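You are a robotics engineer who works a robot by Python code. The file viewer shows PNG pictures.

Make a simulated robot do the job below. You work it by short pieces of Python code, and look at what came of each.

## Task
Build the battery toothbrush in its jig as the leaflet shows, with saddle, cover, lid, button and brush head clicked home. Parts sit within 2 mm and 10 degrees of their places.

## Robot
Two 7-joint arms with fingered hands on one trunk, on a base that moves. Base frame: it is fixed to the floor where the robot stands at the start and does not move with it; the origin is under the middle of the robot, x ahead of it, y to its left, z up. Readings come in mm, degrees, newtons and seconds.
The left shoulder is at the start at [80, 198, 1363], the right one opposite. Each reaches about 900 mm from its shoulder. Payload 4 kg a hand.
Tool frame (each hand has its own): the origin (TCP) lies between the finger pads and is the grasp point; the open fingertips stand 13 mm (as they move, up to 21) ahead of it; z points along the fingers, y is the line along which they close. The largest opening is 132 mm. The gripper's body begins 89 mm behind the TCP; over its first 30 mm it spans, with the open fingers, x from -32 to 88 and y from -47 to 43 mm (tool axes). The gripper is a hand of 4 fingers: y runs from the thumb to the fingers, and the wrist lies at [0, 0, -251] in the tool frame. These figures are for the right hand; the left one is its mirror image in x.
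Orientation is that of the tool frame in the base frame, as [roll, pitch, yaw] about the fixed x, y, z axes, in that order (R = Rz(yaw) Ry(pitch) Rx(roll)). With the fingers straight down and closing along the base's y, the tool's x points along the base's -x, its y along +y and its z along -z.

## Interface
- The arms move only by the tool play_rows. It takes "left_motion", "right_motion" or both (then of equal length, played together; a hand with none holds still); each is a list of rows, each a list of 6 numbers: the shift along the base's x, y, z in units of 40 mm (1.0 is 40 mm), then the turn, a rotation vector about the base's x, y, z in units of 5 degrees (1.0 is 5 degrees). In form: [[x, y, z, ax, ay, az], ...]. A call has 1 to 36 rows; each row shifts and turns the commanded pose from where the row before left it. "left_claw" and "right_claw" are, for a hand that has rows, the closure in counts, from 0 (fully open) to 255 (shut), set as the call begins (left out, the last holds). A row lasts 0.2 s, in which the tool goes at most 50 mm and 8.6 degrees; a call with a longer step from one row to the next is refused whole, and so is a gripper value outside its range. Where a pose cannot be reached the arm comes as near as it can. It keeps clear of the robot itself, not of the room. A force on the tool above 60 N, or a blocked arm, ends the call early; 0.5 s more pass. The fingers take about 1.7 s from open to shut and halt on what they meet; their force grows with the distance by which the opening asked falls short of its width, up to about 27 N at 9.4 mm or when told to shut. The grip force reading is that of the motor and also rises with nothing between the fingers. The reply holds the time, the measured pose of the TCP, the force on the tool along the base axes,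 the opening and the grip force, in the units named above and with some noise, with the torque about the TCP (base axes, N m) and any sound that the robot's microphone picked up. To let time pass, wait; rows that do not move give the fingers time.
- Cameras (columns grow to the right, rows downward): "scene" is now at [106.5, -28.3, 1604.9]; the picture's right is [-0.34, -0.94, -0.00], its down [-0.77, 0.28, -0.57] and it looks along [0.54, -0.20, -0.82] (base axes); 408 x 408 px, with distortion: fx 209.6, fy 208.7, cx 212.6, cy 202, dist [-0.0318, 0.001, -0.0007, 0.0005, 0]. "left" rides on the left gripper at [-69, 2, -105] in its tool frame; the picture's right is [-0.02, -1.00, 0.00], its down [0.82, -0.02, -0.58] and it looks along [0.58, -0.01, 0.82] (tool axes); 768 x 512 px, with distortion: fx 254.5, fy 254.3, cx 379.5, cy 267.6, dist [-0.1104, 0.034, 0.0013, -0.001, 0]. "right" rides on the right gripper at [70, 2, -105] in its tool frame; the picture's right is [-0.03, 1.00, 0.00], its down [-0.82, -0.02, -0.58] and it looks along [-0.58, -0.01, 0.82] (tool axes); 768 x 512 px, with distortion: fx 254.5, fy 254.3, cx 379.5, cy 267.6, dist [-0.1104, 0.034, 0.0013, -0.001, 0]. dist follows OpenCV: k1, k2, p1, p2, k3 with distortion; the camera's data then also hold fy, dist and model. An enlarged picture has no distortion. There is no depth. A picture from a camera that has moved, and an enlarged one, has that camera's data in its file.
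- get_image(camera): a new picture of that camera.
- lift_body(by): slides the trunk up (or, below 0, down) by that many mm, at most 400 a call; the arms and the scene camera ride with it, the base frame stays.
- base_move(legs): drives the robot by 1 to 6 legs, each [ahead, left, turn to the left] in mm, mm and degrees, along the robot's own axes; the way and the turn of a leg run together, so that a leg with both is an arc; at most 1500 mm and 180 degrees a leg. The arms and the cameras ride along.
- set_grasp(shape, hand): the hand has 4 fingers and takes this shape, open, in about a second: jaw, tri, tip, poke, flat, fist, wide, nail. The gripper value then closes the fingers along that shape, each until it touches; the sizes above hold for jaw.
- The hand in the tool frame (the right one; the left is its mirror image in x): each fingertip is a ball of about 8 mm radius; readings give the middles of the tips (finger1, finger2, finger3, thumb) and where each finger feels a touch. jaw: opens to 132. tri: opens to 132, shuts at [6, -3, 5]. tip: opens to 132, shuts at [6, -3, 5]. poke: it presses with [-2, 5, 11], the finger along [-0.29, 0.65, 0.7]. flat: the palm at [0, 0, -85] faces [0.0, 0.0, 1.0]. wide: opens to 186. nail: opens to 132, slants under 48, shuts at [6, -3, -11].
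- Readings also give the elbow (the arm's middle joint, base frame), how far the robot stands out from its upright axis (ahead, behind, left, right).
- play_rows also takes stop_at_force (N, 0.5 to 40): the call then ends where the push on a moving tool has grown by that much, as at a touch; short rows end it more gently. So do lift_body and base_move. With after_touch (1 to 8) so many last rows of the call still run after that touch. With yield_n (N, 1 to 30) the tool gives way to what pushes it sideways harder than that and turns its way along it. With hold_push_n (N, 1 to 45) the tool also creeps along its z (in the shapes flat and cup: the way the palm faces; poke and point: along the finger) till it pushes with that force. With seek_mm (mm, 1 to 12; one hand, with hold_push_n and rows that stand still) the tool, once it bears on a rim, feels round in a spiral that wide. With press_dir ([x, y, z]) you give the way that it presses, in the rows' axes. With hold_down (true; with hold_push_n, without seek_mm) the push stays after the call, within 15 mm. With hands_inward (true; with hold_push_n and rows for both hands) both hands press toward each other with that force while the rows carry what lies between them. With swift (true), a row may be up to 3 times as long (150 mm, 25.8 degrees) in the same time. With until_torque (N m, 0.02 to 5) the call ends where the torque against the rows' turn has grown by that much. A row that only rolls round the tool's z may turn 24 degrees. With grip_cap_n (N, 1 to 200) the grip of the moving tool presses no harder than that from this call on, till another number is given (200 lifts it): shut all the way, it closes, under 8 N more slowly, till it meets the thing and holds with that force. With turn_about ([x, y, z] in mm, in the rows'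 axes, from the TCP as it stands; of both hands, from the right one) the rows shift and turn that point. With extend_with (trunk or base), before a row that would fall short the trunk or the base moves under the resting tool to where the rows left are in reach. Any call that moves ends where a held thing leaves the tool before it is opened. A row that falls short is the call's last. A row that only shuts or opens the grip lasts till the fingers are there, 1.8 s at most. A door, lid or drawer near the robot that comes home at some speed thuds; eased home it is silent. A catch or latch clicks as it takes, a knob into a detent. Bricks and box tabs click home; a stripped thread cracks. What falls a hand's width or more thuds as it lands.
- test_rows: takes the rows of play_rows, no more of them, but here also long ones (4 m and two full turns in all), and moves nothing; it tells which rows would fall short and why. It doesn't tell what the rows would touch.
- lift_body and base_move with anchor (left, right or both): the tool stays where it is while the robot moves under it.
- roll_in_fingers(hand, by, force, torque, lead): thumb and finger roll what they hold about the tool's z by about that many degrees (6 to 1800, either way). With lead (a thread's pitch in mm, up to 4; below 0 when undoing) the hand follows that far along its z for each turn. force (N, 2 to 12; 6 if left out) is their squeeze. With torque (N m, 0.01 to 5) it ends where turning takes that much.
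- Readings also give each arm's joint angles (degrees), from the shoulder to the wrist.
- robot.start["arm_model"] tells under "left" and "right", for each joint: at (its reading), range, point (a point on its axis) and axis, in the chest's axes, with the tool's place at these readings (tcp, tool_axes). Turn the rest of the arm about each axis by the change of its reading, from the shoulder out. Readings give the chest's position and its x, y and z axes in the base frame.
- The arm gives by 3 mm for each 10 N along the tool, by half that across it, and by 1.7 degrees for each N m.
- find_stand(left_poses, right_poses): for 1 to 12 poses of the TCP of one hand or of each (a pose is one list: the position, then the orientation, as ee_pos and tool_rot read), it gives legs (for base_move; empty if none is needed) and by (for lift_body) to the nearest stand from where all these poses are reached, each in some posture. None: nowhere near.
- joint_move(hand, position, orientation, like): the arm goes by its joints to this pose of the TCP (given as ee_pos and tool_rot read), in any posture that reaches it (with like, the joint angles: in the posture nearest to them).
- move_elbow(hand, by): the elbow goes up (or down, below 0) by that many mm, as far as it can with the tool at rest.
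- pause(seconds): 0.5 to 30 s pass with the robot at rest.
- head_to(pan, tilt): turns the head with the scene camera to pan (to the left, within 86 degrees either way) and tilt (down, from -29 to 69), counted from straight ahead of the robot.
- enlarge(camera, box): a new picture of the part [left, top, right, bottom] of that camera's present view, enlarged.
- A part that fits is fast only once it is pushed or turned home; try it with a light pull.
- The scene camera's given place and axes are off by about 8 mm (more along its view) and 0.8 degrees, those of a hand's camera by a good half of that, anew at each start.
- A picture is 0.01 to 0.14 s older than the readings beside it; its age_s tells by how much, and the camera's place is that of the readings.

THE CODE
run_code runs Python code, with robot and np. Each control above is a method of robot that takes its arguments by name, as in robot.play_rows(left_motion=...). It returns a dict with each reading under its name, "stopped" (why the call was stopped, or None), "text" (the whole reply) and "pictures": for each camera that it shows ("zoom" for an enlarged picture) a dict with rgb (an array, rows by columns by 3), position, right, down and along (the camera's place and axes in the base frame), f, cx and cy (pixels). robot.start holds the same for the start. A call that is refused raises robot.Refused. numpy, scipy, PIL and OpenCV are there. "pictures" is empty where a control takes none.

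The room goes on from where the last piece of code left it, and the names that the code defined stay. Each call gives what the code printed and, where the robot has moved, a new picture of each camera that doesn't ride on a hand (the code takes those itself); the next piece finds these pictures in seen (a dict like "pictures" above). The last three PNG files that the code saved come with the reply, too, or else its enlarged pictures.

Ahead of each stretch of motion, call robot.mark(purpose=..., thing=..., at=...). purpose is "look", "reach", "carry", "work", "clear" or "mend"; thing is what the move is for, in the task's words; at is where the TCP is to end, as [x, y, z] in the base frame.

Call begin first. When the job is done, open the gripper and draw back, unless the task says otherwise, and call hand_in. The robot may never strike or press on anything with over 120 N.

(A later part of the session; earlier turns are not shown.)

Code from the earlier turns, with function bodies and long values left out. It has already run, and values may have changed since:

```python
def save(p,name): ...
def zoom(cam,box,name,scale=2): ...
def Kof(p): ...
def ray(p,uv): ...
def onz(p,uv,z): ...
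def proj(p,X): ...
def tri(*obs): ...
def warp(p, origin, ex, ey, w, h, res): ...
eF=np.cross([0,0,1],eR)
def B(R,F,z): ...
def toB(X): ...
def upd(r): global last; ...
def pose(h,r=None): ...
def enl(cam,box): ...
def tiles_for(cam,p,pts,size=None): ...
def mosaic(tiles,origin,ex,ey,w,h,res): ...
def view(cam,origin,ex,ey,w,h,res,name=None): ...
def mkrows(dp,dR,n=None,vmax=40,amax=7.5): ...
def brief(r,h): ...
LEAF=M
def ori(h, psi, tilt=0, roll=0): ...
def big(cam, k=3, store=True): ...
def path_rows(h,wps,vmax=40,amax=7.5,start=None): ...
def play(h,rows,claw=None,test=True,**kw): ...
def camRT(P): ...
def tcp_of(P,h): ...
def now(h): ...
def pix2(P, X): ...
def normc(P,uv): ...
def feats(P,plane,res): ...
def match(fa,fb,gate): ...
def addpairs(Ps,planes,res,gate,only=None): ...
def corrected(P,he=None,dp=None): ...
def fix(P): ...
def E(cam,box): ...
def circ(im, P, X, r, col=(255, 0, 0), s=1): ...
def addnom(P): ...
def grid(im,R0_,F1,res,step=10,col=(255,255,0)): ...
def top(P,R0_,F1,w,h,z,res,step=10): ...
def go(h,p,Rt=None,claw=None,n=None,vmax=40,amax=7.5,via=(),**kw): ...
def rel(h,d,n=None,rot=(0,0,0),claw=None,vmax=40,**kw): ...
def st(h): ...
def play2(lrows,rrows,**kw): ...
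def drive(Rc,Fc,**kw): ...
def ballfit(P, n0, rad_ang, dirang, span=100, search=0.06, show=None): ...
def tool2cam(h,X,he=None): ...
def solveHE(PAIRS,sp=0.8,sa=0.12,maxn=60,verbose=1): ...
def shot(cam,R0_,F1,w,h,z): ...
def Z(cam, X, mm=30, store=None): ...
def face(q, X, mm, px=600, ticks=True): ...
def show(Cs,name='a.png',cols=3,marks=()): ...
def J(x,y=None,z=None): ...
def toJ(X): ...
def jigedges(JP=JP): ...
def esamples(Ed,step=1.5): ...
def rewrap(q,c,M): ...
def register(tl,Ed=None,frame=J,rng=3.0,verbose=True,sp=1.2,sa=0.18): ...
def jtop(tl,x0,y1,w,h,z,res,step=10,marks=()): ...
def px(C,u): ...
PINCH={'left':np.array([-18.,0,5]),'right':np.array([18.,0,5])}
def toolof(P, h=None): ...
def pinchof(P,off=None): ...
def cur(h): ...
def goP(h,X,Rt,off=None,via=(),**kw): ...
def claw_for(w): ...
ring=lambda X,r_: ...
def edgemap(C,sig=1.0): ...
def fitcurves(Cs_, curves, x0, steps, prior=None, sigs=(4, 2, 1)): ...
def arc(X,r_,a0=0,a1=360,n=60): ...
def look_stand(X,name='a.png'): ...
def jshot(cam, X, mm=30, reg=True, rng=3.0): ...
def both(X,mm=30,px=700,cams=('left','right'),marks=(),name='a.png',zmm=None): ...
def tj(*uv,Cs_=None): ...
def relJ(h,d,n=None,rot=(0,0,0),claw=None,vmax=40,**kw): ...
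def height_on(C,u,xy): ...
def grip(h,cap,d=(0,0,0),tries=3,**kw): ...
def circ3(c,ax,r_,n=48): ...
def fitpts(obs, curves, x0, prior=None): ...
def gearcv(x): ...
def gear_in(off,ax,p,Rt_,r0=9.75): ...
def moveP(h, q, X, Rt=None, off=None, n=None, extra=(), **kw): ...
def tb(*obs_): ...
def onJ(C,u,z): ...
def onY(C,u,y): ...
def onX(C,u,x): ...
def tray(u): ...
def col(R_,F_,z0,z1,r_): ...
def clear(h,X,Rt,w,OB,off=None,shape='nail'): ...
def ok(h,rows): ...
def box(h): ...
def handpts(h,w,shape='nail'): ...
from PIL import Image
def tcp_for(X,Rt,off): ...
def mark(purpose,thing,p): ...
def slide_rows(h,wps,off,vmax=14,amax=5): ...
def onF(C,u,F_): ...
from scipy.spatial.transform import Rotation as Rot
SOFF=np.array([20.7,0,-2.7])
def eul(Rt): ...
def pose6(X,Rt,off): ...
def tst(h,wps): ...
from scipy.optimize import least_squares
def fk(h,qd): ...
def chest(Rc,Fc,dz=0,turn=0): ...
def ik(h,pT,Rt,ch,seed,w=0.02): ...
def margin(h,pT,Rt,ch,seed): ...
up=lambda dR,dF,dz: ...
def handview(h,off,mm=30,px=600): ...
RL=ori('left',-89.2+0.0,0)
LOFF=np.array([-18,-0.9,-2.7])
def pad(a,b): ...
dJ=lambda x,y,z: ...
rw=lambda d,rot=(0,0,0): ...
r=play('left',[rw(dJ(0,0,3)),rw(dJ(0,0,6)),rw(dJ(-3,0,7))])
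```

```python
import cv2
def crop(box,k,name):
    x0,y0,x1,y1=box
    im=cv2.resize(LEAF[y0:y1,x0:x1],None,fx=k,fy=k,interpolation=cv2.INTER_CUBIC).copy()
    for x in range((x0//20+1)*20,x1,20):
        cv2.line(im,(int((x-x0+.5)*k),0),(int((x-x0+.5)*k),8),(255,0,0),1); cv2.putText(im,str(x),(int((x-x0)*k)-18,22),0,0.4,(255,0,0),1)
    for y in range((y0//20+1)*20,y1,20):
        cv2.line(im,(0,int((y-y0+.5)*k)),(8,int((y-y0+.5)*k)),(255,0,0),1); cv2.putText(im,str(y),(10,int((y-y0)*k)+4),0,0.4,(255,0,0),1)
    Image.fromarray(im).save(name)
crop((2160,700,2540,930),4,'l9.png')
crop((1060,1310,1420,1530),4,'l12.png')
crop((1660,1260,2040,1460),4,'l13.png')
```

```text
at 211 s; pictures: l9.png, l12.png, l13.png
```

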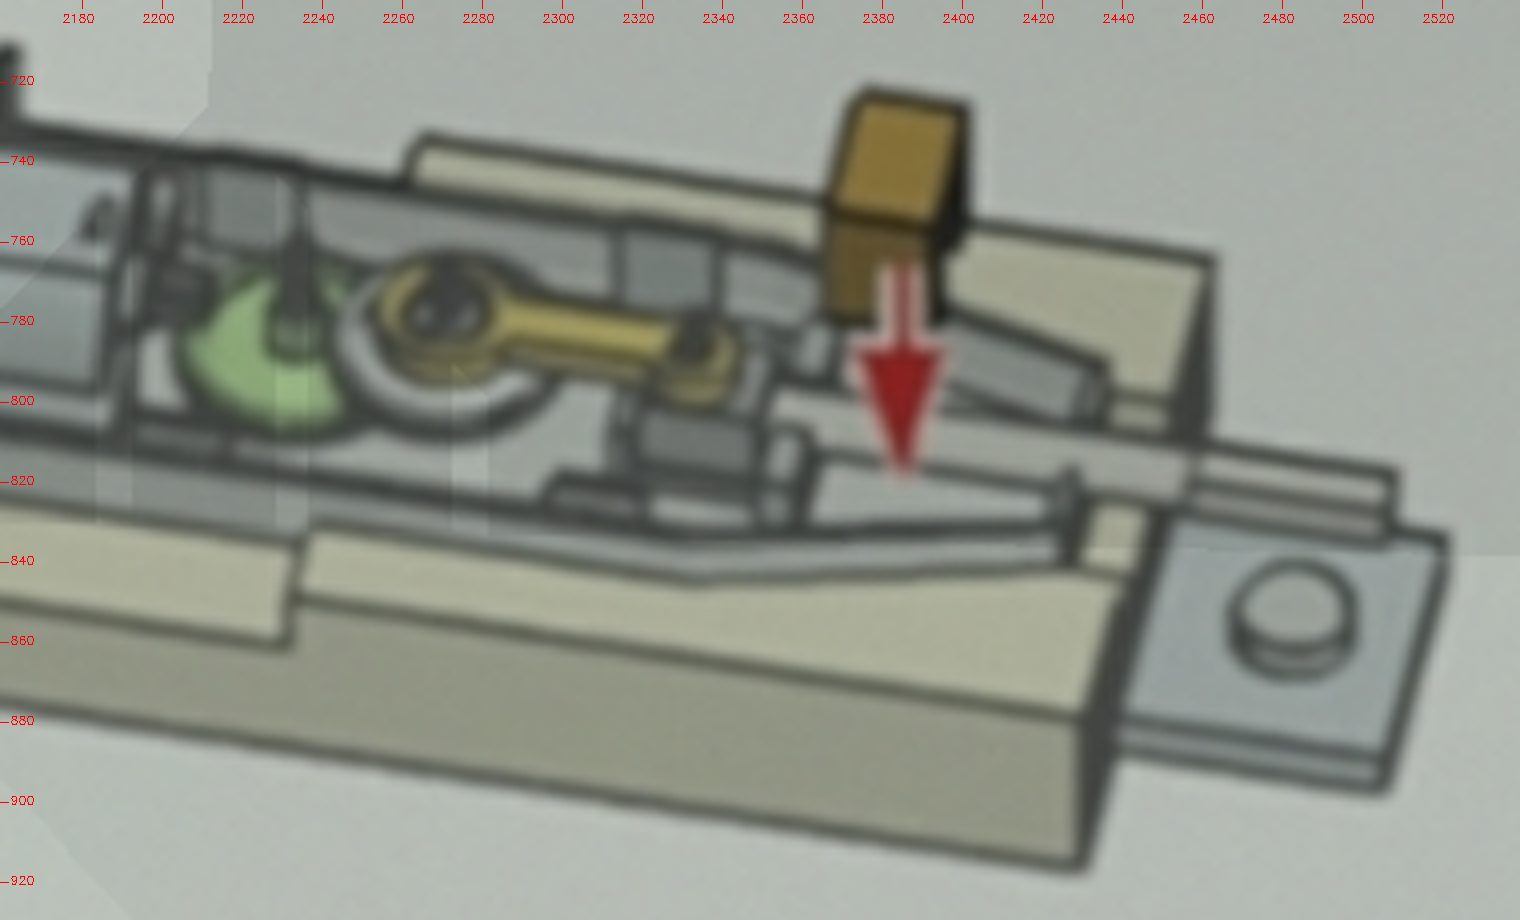

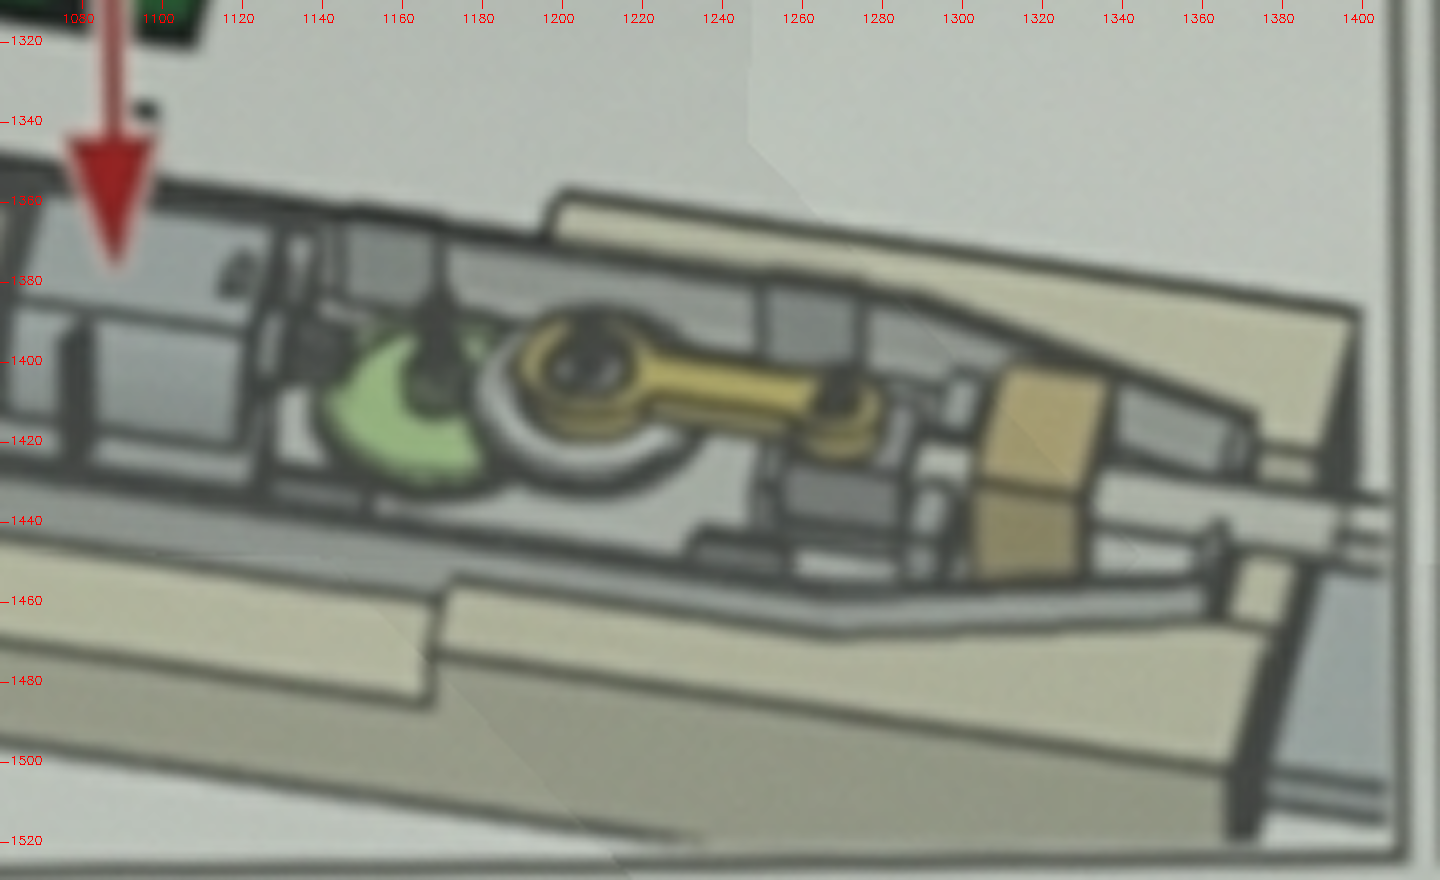

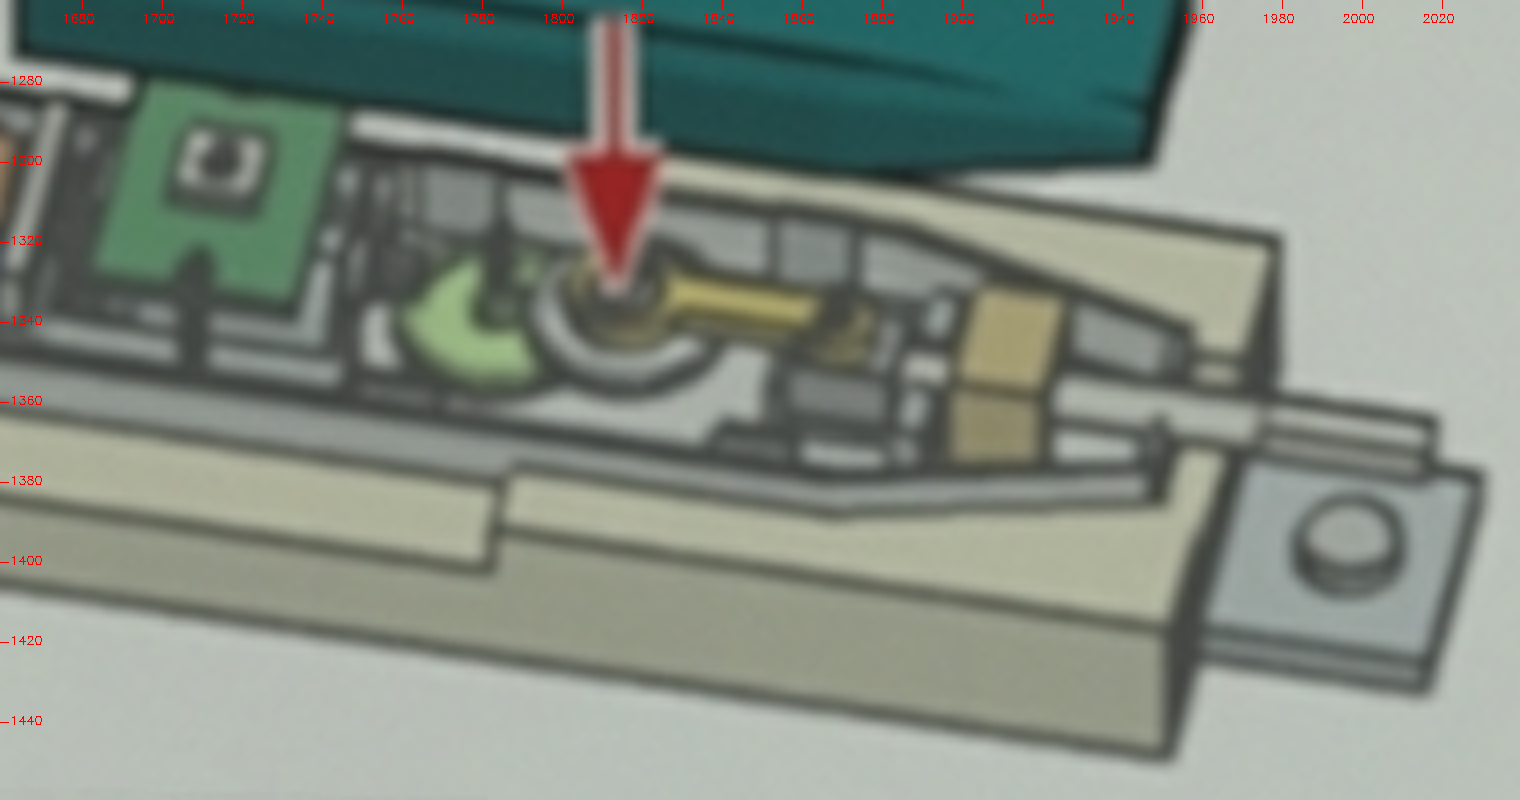

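```python
RO=ori('left',-45,10)
pO=J(-7,-152,134)-RO.apply((-69,2,-105)); print(toJ(pO),toB(pO))
p0,R0=now('left')
WL=[(p0+dJ(-25,-8,18),ori('left',-82,2)),(pO,RO)]
lrows=list(path_rows('left',WL,vmax=25,amax=7))
RS=ori('right',90.8,43.5)
Rm=ori('right',112,33)
WR=[(tcp_for(J(200,40,52),Rm,SOFF),Rm),(tcp_for(J(145.1,0,32),RS,SOFF),RS)]
rrows=[[0]*6]*2+list(path_rows('right',WR,vmax=20,amax=6))
print(len(lrows),len(rrows))
lrows,rrows=pad(lrows,rrows)
mark('carry','saddle',tcp_for(J(145.1,0,13),RS,SOFF))
r=play2(lrows,rrows,left_claw=claw_for(14))
print(r.get('right_touch'),r['right_joint angles'])
T,Cs=both((145,0,18),50,800)
```

```text
[ 53.39 -90.48  42.58] [1211.95  312.27  855.88]
8 12
t=214.4 left B=[1212.13  311.79  856.  ] rot=[180.  -10.2 -21.5] F=[ 1.08 -1.02  0.6 ] w=13.0 g=0.1 stop=None left joints allow a turn about the tool's z of: [230.0, -120.0] | right joints allow a turn about the tool's z of: [260.0, -90.0]
t=214.4 right B=[1284.92  405.12  859.7 ] rot=[-179.9   43.4  -65.2] F=[-0.43  0.52 -0.3 ] w=2.6 g=3.0 stop=None left joints allow a turn about the tool's z of: [230.0, -120.0] | right joints allow a turn about the tool's z of: [260.0, -90.0]
[[23.0, 5.9, -3.7], None, None, [22.8, -7.4, -1.8]] [28.5, -23.1, 61.2, 56.9, 158.5, 150.5, -81.5]
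left reg [0.2  1.81 0.25] [-0.2  -0.05 -0.11] score 0.55 cam [  -8.8  -144.58  129.42]
right reg [-0.08  1.7   1.48] [ 0.03  0.07 -0.1 ] score 0.4 cam [249.8    6.33  75.79]
at 214 s; pictures: scene, a.png
```

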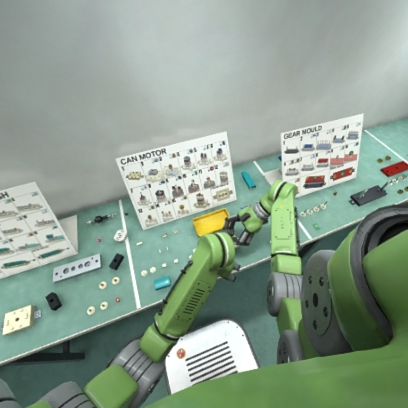

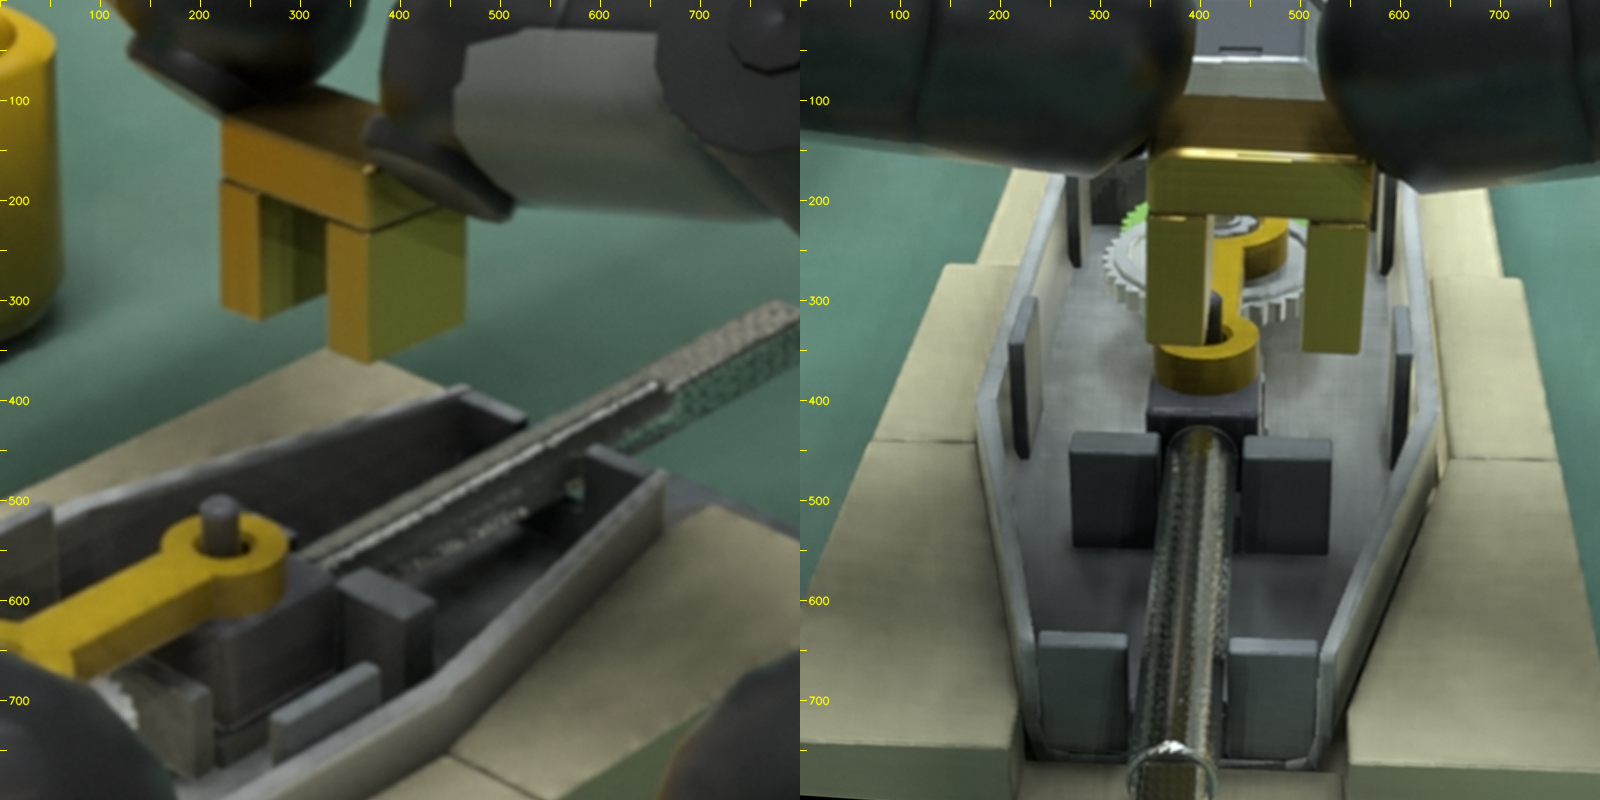

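```python
def fitpose(obs,x0,Cs_=None):
    Cs_=Cs_ or Cs
    def f(x):
        Rr=Rot.from_euler('xyz',x[3:6],degrees=True); out=[]
        for ci,P_,uv in obs:
            X=J(*(x[:3]+Rr.apply(P_)))
            out+=list(np.ravel(pix2(Cs_[ci],X))[:2]-np.array(uv))
        return np.array(out)
    s=least_squares(f,np.array(x0,float)); return np.round(s.x,2),np.round(np.sqrt(np.mean(s.fun**2)),2)
a,b,hh=4.5,6.55,12.85
obs=[(0,(-a,-b,0),(370,364)),(0,(a,-b,0),(466,324)),(0,(-a,b,0),(220,306)),(0,(-a,-b,hh),(370,168)),(0,(-a,b,hh),(221,117)),
     (1,(a,-b,0),(346,345)),(1,(a,b,0),(561,355)),(1,(a,-b,hh),(348,150)),(1,(a,b,hh),(573,158))]
print(fitpose(obs,[145,3,22,0,0,0]))
print('bearing -y front top outer',tj((435,603),(270,448)),'inner',tj((367,570),(356,450)))
print('peg',tj((220,502),(412,297)))
print('nose -y inner front',tj((607,447),(327,646)),'nose +y inner front',tj((524,414),(431,651)))
print(onJ(Cs[1],(446,451),10),onJ(Cs[1],(532,453),10),onJ(Cs[1],(356,450),10),onJ(Cs[1],(270,448),10))
```

```text
(array([143.49,   3.37,  23.28,  -1.36,   2.73,  -0.13]), np.float64(2.59))
bearing -y front top outer (array([138.11,  -9.31,  10.08]), [0.11, 0.11]) inner (array([138.15,  -3.5 ,  10.1 ]), [0.17, 0.17])
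peg (array([129.03,  -0.16,  17.33]), [0.1, 0.1])
nose -y inner front (array([160.56,  -3.57,  10.01]), [0.39, 0.39]) nose +y inner front (array([160.19,   2.81,   9.99]), [0.1, 0.1])
[137.53   2.71  10.  ] [137.45   8.53  10.  ] [137.77  -3.4   10.  ] [137.85  -9.26  10.  ]
at 214 s; pictures: none, as the robot has not moved
```

```python
def about(h,XJ,dJ_,rotJ,n=1):
    p,Rr=now(h); X=J(*XJ)
    rv=dJ(*rotJ); Rq=Rot.from_rotvec(rv,degrees=True)
    dp=X+dJ(*dJ_)+Rq.apply(p-X)-p
    return [rw(dp/n,rv/n)]*n
rows=about('right',(143.5,3.37,23.3),(1.4,-3.7,-6),(1.3,-2.2,0),2)+[rw(dJ(0,0,-3))]*2
r=play('right',rows)
print(r.get('right_touch'),r['right_joint angles'])
T,Cs=both((145,0,14),36,800)
```

```text
t=216.4 right B=[1283.62  399.46  846.2 ] rot=[-178.3   41.4  -64.2] F=[ 0.11  0.5  -0.3 ] w=2.6 g=3.1 stop=None right joints allow a turn about the tool's z of: [260.0, -90.0]
[[23.6, 5.7, -3.1], None, None, [22.5, -6.8, -3.0]] [28.3, -24.8, 59.4, 60.2, 160.3, 146.0, -79.4]
left reg [-0.64  2.22 -0.22] [-0.13 -0.2  -0.33] score 0.51 cam [  -9.6  -144.07  128.85]
right reg [-0.42  2.51  0.35] [ 0.06 -0.07 -0.03] score 0.5 cam [248.8    0.71  66.98]
at 216 s; pictures: scene, a.png
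```

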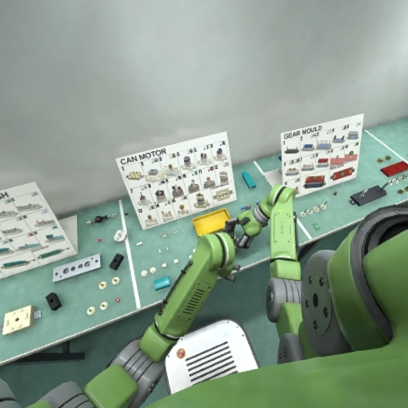

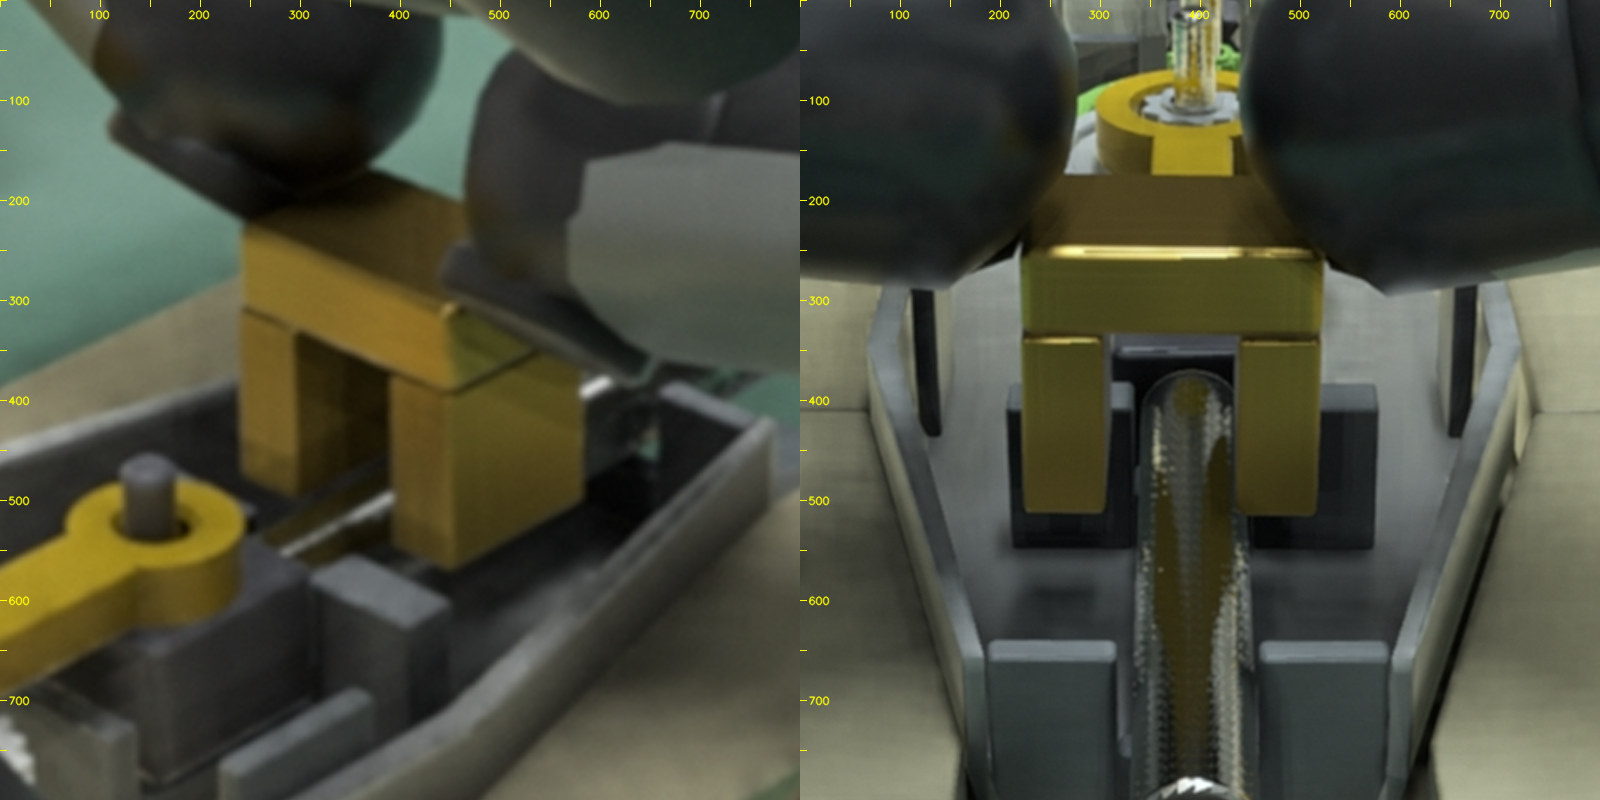

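```python
obs=[(0,(-a,-b,0),(452,572)),(0,(a,-b,0),(586,497)),(0,(-a,b,0),(240,470)),(0,(-a,-b,hh),(451,308)),(0,(-a,b,hh),(241,223)),(0,(a,b,hh),(372,168)),
     (1,(a,-b,0),(223,514)),(1,(a,b,0),(518,517)),(1,(a,-b,hh),(220,250)),(1,(a,b,hh),(524,253))]
print(fitpose(obs,[145,0,11,0,0,0]))
print('bearing -y front top outer',tj((451,600),(207,408)),'inner',tj((355,556),(333,408)))
print('peg',onJ(Cs[0],(150,465),17.3))
print(onJ(Cs[1],(207,408),10),onJ(Cs[1],(579,411),10), 'rod',onJ(Cs[1],(393,580),7.6))
```

```text
(array([144.37,  -1.34,  10.21,  -0.75,   0.78,   0.26]), np.float64(3.74))
bearing -y front top outer (array([138.36,  -9.27,  10.13]), [0.02, 0.02]) inner (array([138.4 ,  -3.33,  10.08]), [0.12, 0.12])
peg [129.    -0.34  17.3 ]
[138.12  -9.3   10.  ] [138.32   8.57  10.  ] rod [150.08  -0.25   7.6 ]
at 216 s; pictures: none, as the robot has not moved
```

```python
rows=[rw(dJ(0.8,1.05,-0.2))]+[rw(dJ(0,0,-1.2))]*8
r=play('right',rows,stop_at_force=3.5)
print(r.get('right_touch'),r['right_fingertips']); print([l for l in r['text'].split('\n') if 'sound' in l or 'click' in l or 'heard' in l])
T,Cs=both((145,0,10),36,800)
```

```text
t=218.8 right B=[1285.37  401.2   838.7 ] rot=[-178.2   41.4  -64.2] F=[-0.87  0.5  -0.6 ] w=1.7 g=4.1 stop=stopped in row 9 (right hand): the force on the tool changed by as much as was asked; the commanded pose now lies on the row's line, as far along as the tool got right joints allow a turn about the tool's z of: [260.0, -90.0] | heard: snap | stopped in row 9 (right hand): the force on the tool changed by as much as was asked; the commanded pose now lies on the row's line, as far along as the tool got
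[[22.7, 6.7, -3.0], None, None, [23.4, -7.0, -3.2]] [[18.7, 11.2, -9.9], [-18.4, 5.6, -11.2], [-18.6, -5.6, -11.4], [19.4, -12.7, -10.3]]
['heard: snap']
left reg [0.25 2.13 0.14] [-0.24 -0.07 -0.1 ] score 0.48 cam [  -8.67 -143.86  129.21]
right reg [-1.64  2.76  1.44] [0.02 0.2  0.07] score 0.43 cam [249.48   1.96  58.87]
at 219 s; pictures: scene, a.png
```

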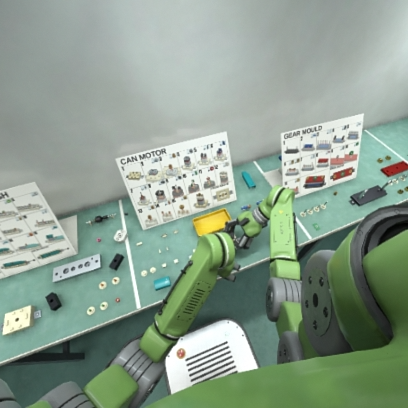

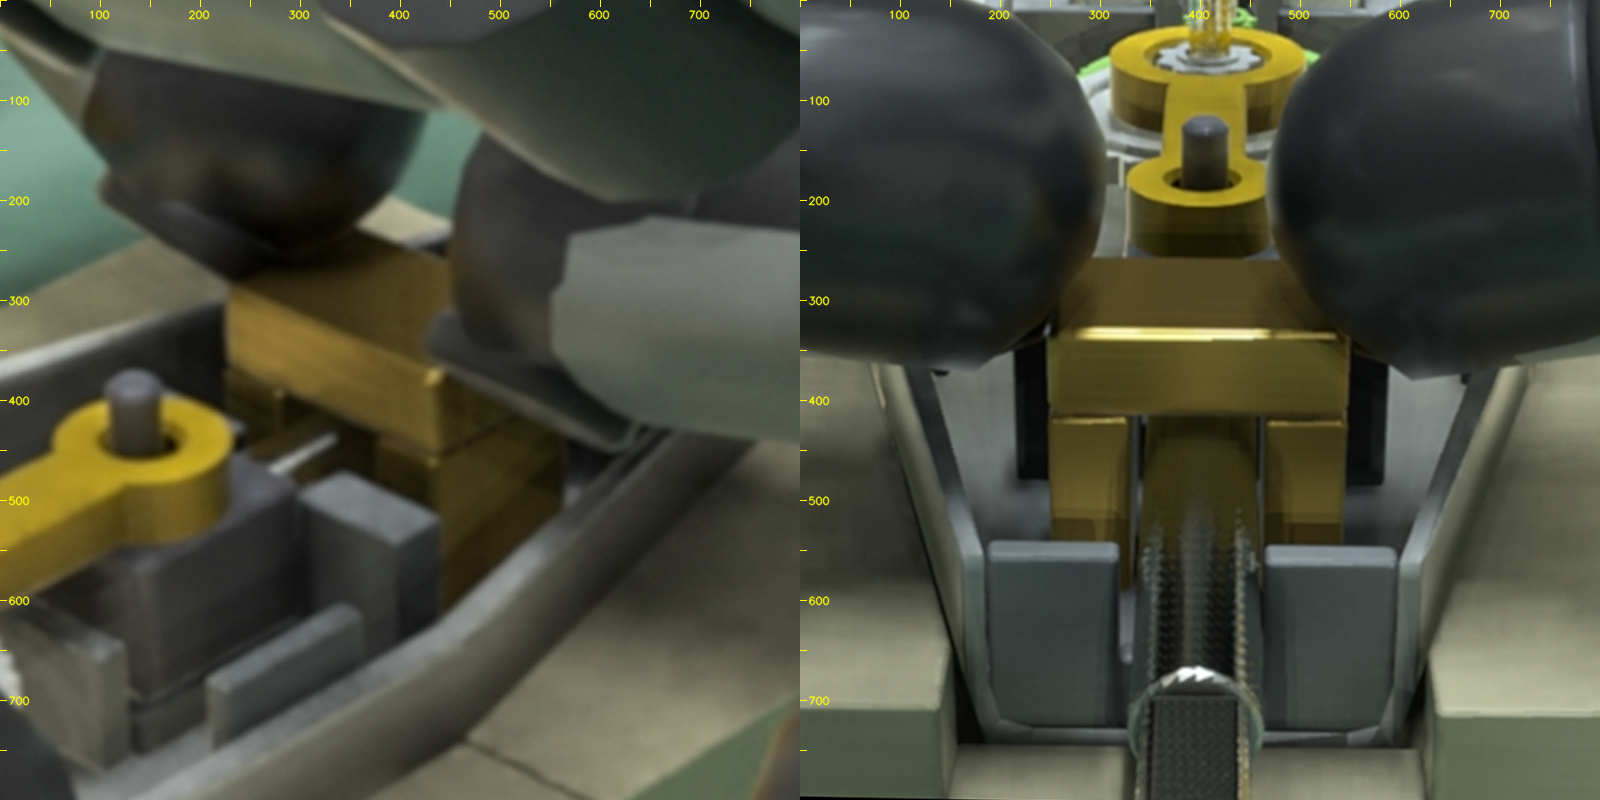

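```python
obs=[(0,(-a,-b,hh),(436,374)),(0,(-a,b,hh),(225,288)),(0,(a,b,hh),(356,229)),(0,(-a,-b,8.95),(438,453)),
     (1,(a,-b,hh),(247,334)),(1,(a,b,hh),(552,336)),(1,(a,-b,8.95),(249,415)),(1,(a,b,8.95),(548,418))]
print(fitpose(obs,[145,0,2,0,0,0]))
print('peg',tj((135,380),(405,122)))
```

```text
(array([144.01,  -0.33,   2.43,  -1.33,   3.51,   1.28]), np.float64(2.32))
peg (array([128.71,   0.03,  17.61]), [0.08, 0.08])
at 219 s; pictures: none, as the robot has not moved
```

```python
XC=B(1085,528,808)
qa=Z('scene',XC,100); A1=face(qa,XC,100,800)
qb=Z('right',XC,100); A2=face(qb,XC,100,800)
show([A1,A2],'s1.png',2)
crop((2820,660,3100,900),5,'l10.png')
crop((230,1220,700,1480),3,'l11.png')
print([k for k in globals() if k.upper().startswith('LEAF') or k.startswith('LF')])
```

```text
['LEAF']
at 219 s; pictures: s1.png, l10.png, l11.png
```

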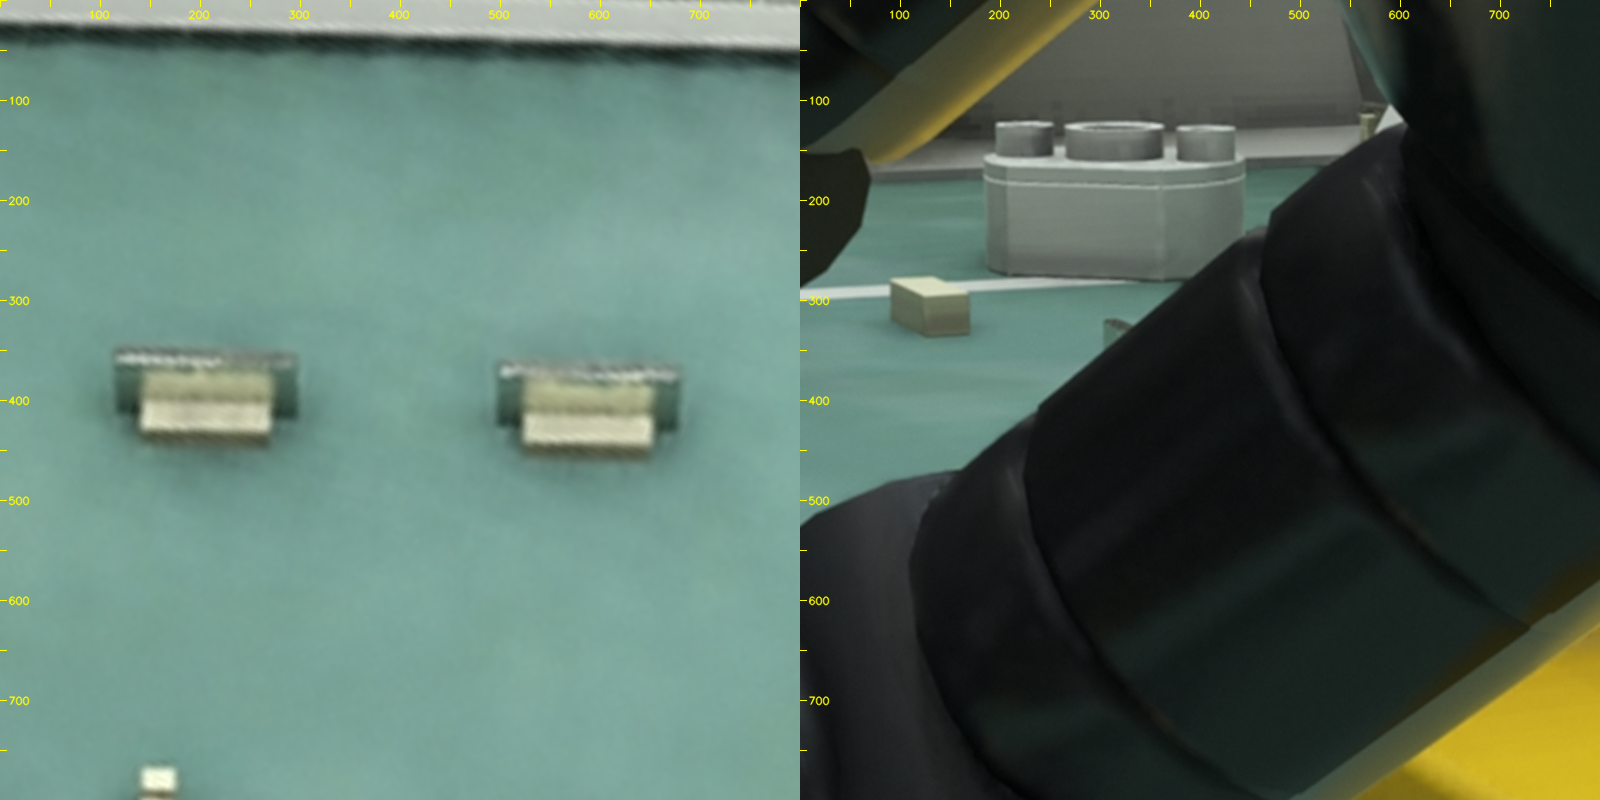

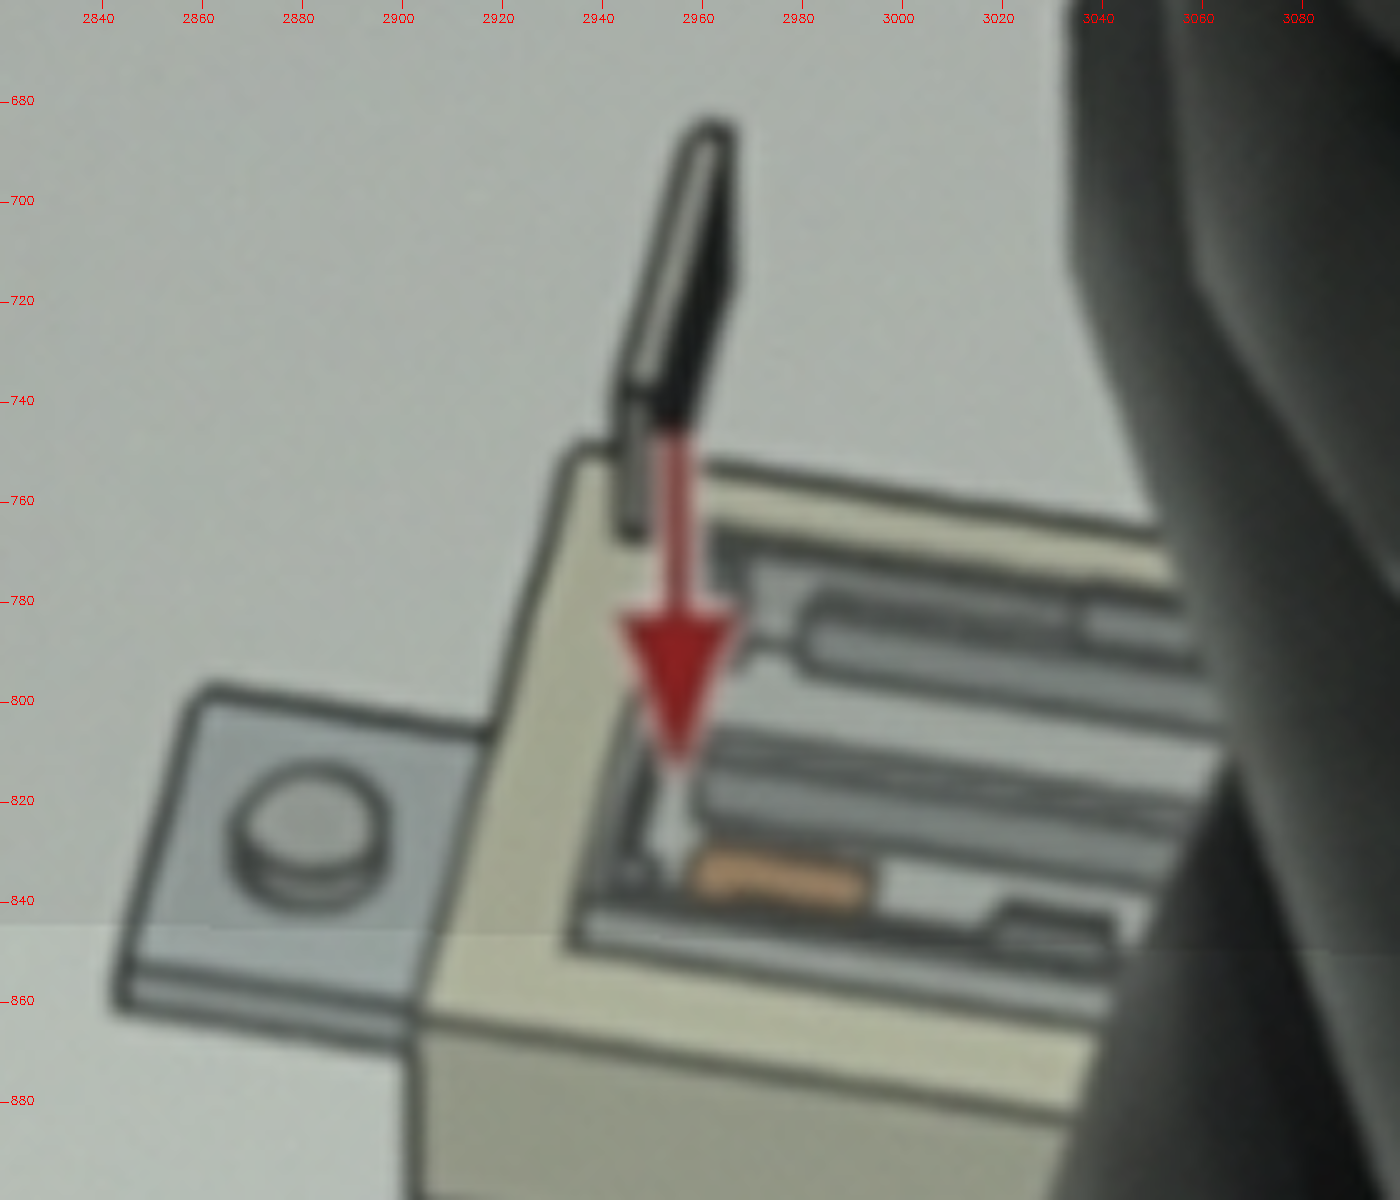

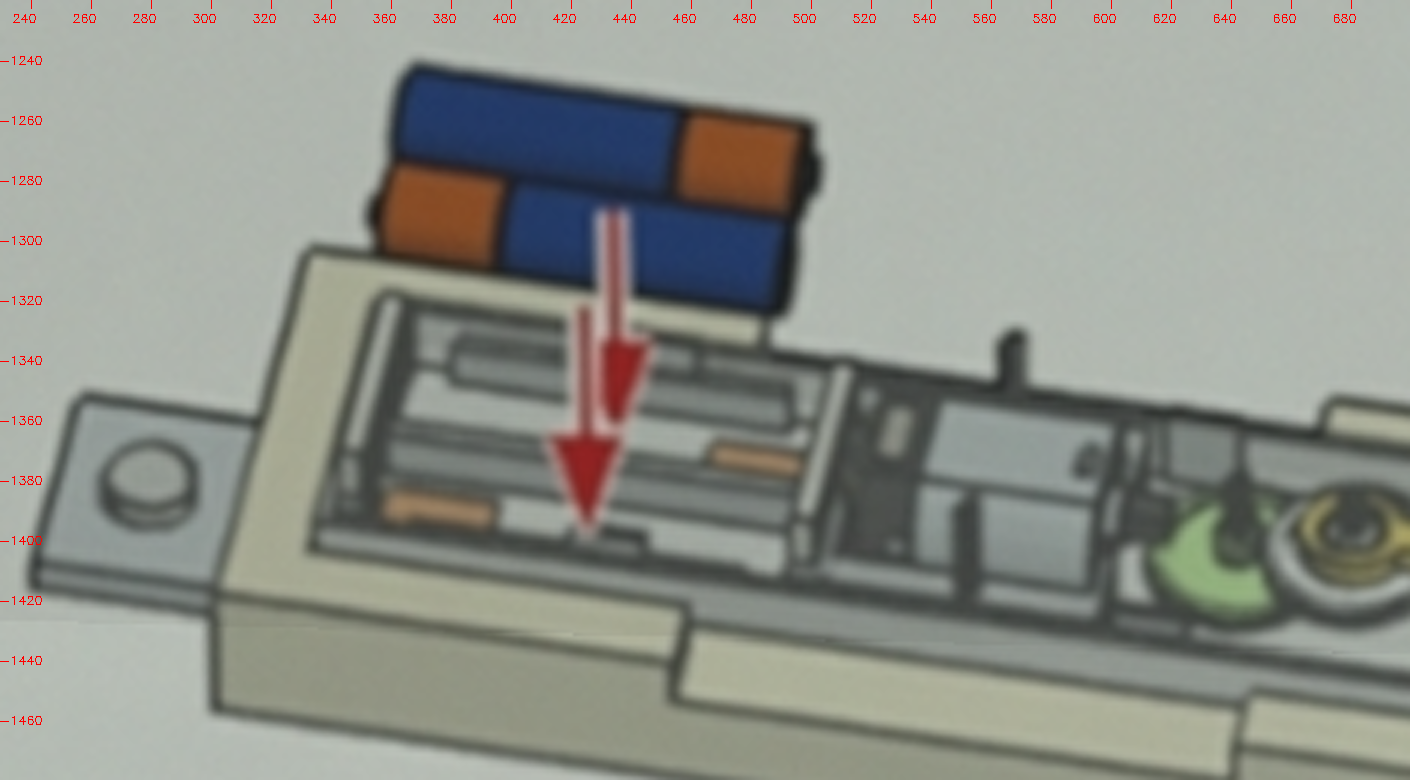

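```python
XC1=onz(A1,(590,372),814.5); XC2=onz(A1,(207,360),814.5); print(toB(XC1),toB(XC2), toB(onz(A1,(499,370),814.5)),toB(onz(A1,(682,375),814.5)))
ROR=ori('right',135,15); pOR=J(140,105,46)
mark('clear','saddle',pOR)
r=play('right',[[0]*6,[0]*6,rw(dJ(0,0,1.5))],claw=claw_for(17),grip_cap_n=200)
print(r.get('right_touch'),r['right_fingertips'])
p0,R0=now('right')
Rm=ori('right',105,30)
rrows=list(path_rows('right',[(p0+dJ(2,0,14),R0),(p0+dJ(10,30,32),Rm),(pOR,ROR)],vmax=20,amax=6.5))
RC=ori('left',0,15)
lrows=list(path_rows('left',[(tcp_for(XC1+np.array([0,0,32])-25*np.array(eF),RC,PINCH['left']),RC),(tcp_for(XC1+np.array([0,0,8]),RC,PINCH['left']),RC)],vmax=26,amax=6.5))
print(len(lrows),len(rrows))
lrows,rrows=pad(lrows,rrows)
mark('reach','contact',tcp_for(XC1,RC,PINCH['left']))
r=play2(lrows,rrows,left_claw=claw_for(25))
q=Z('left',XC1-np.array([0,0,5]),50); C=face(q,XC1-np.array([0,0,5]),50,800); pp=pinchof(q); print(toB(pp))
q2=Z('right',XC1-np.array([0,0,5]),50); C2=face(q2,XC1-np.array([0,0,5]),50,800)
show([C,C2],'a.png',2,marks=[pp])
```

```text
[1108.61  529.54  814.5 ] [1061.    528.75  814.5 ] [1097.31  529.23  814.5 ] [1120.04  529.71  814.5 ]
t=220.6 right B=[1284.7   402.15  838.7 ] rot=[-178.3   41.4  -64.2] F=[0.82 0.62 0.  ] w=16.2 g=0.1 stop=None right joints allow a turn about the tool's z of: [260.0, -90.0]
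None [[17.9, 16.3, -10.7], [-18.3, 15.8, -10.9], [-18.0, -16.2, -11.7], [19.0, -17.1, -10.4]]
12 10
t=223.3 left B=[1107.91  550.26  826.5 ] rot=[-179.9  -14.7   23.8] F=[ 0.52 -0.56 -0.1 ] w=23.9 g=0.1 stop=None left joints allow a turn about the tool's z of: [260.0, -90.0] | right joints allow a turn about the tool's z of: [290.0, -70.0]
t=223.3 right B=[1296.17  508.4   860.5 ] rot=[-179.7   15.   -21.3] F=[0.83 0.4  0.2 ] w=16.2 g=0.0 stop=None left joints allow a turn about the tool's z of: [260.0, -90.0] | right joints allow a turn about the tool's z of: [290.0, -70.0]
[1107.59  532.68  823.54]
at 223 s; pictures: scene, a.png
```

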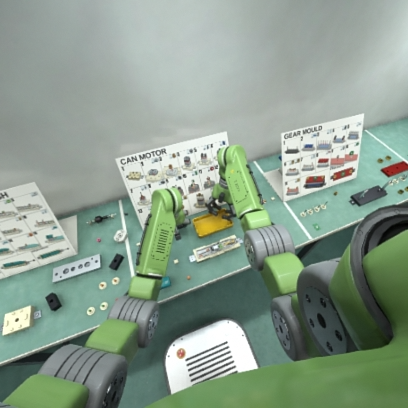

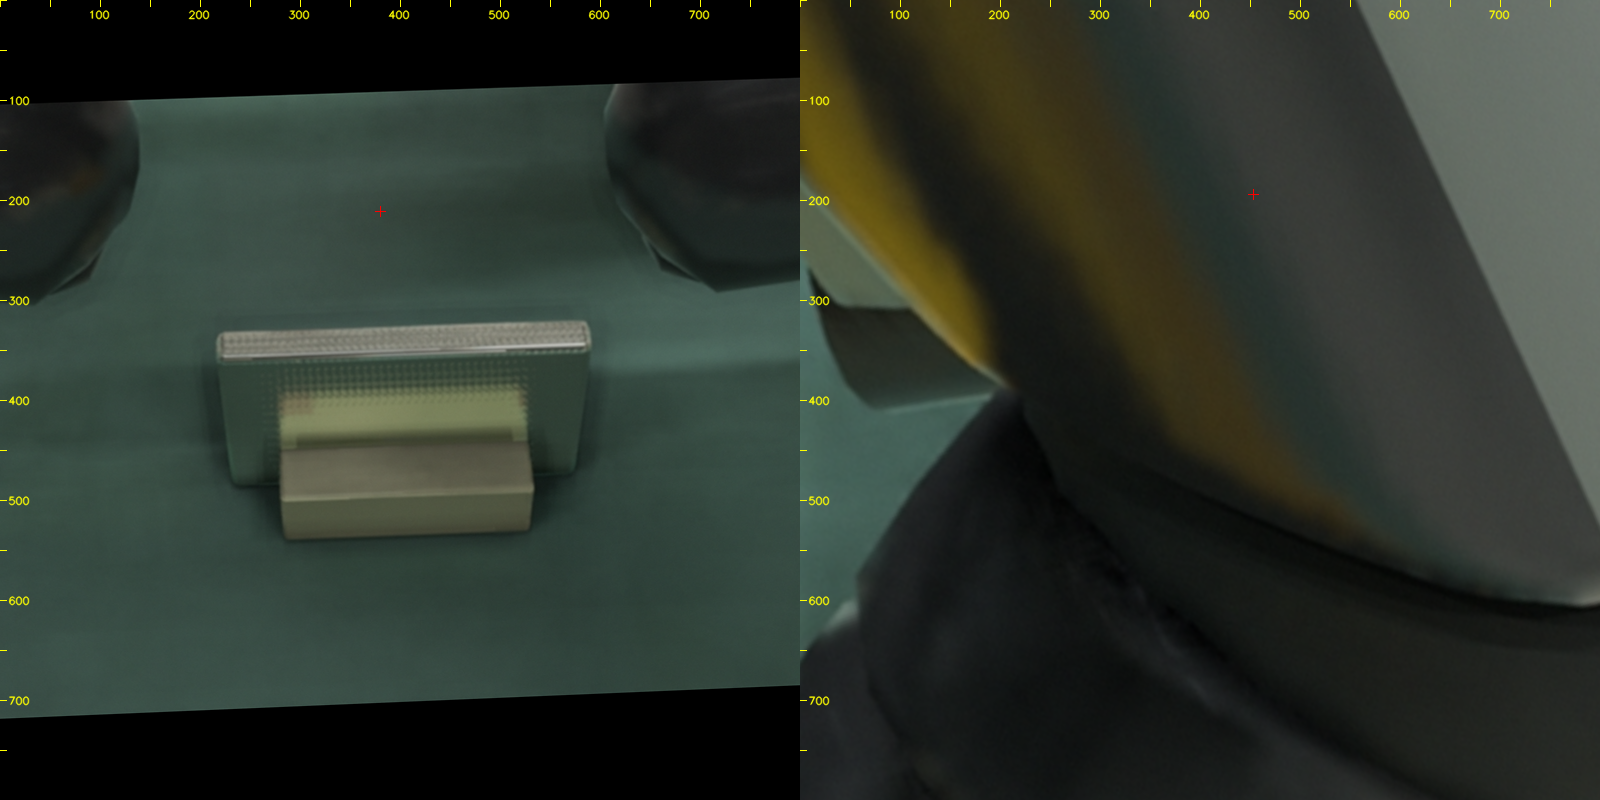

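```python
bl=onz(C,(231,488),800); br=onz(C,(576,475),800); print(toB(bl),toB(br),np.linalg.norm(bl-br))
hl=height_on(C,(217,361),bl[:2]); hr=height_on(C,(592,350),br[:2]); print(hl,hr)
hc=(hl+hr)/2
pts=[onz(C,u,hc) for u in [(216,361),(593,350),(219,332),(589,320)]]; print([toB(x) for x in pts], np.linalg.norm(pts[0]-pts[1]))
print('holder',toB(onz(C,(284,541),800)),toB(onz(C,(531,532),800)),height_on(C,(281,500),onz(C,(284,541),800)[:2]))
Ta,Ca=both((4,0,8),40,800,cams=('right',),name='s1.png')
Tb,Cb=both((51,0,8),40,800,cams=('right',),name='s2.png')
```

```text
[1097.4   529.54  800.  ] [1120.43  529.94  800.  ] 23.0353983050685
813.8198744268109 813.5834871027057
[array([1097.49,  529.66,  813.7 ]), array([1120.41,  529.86,  813.7 ]), array([1097.6,  531.9,  813.7]), array([1120.37,  532.2 ,  813.7 ])] 22.917893867760625
holder [1100.96  525.29  800.  ] [1117.11  525.53  800.  ] 804.8558666479219
right reg [-0.82  0.54 -0.52] [ 0.15  0.08 -0.01] score 0.54 cam [205.35 172.91 131.85]
right reg [-0.78  0.49 -0.18] [ 0.2   0.05 -0.02] score 0.53 cam [205.38 172.86 132.19]
at 223 s; pictures: s1.png, s2.png
```

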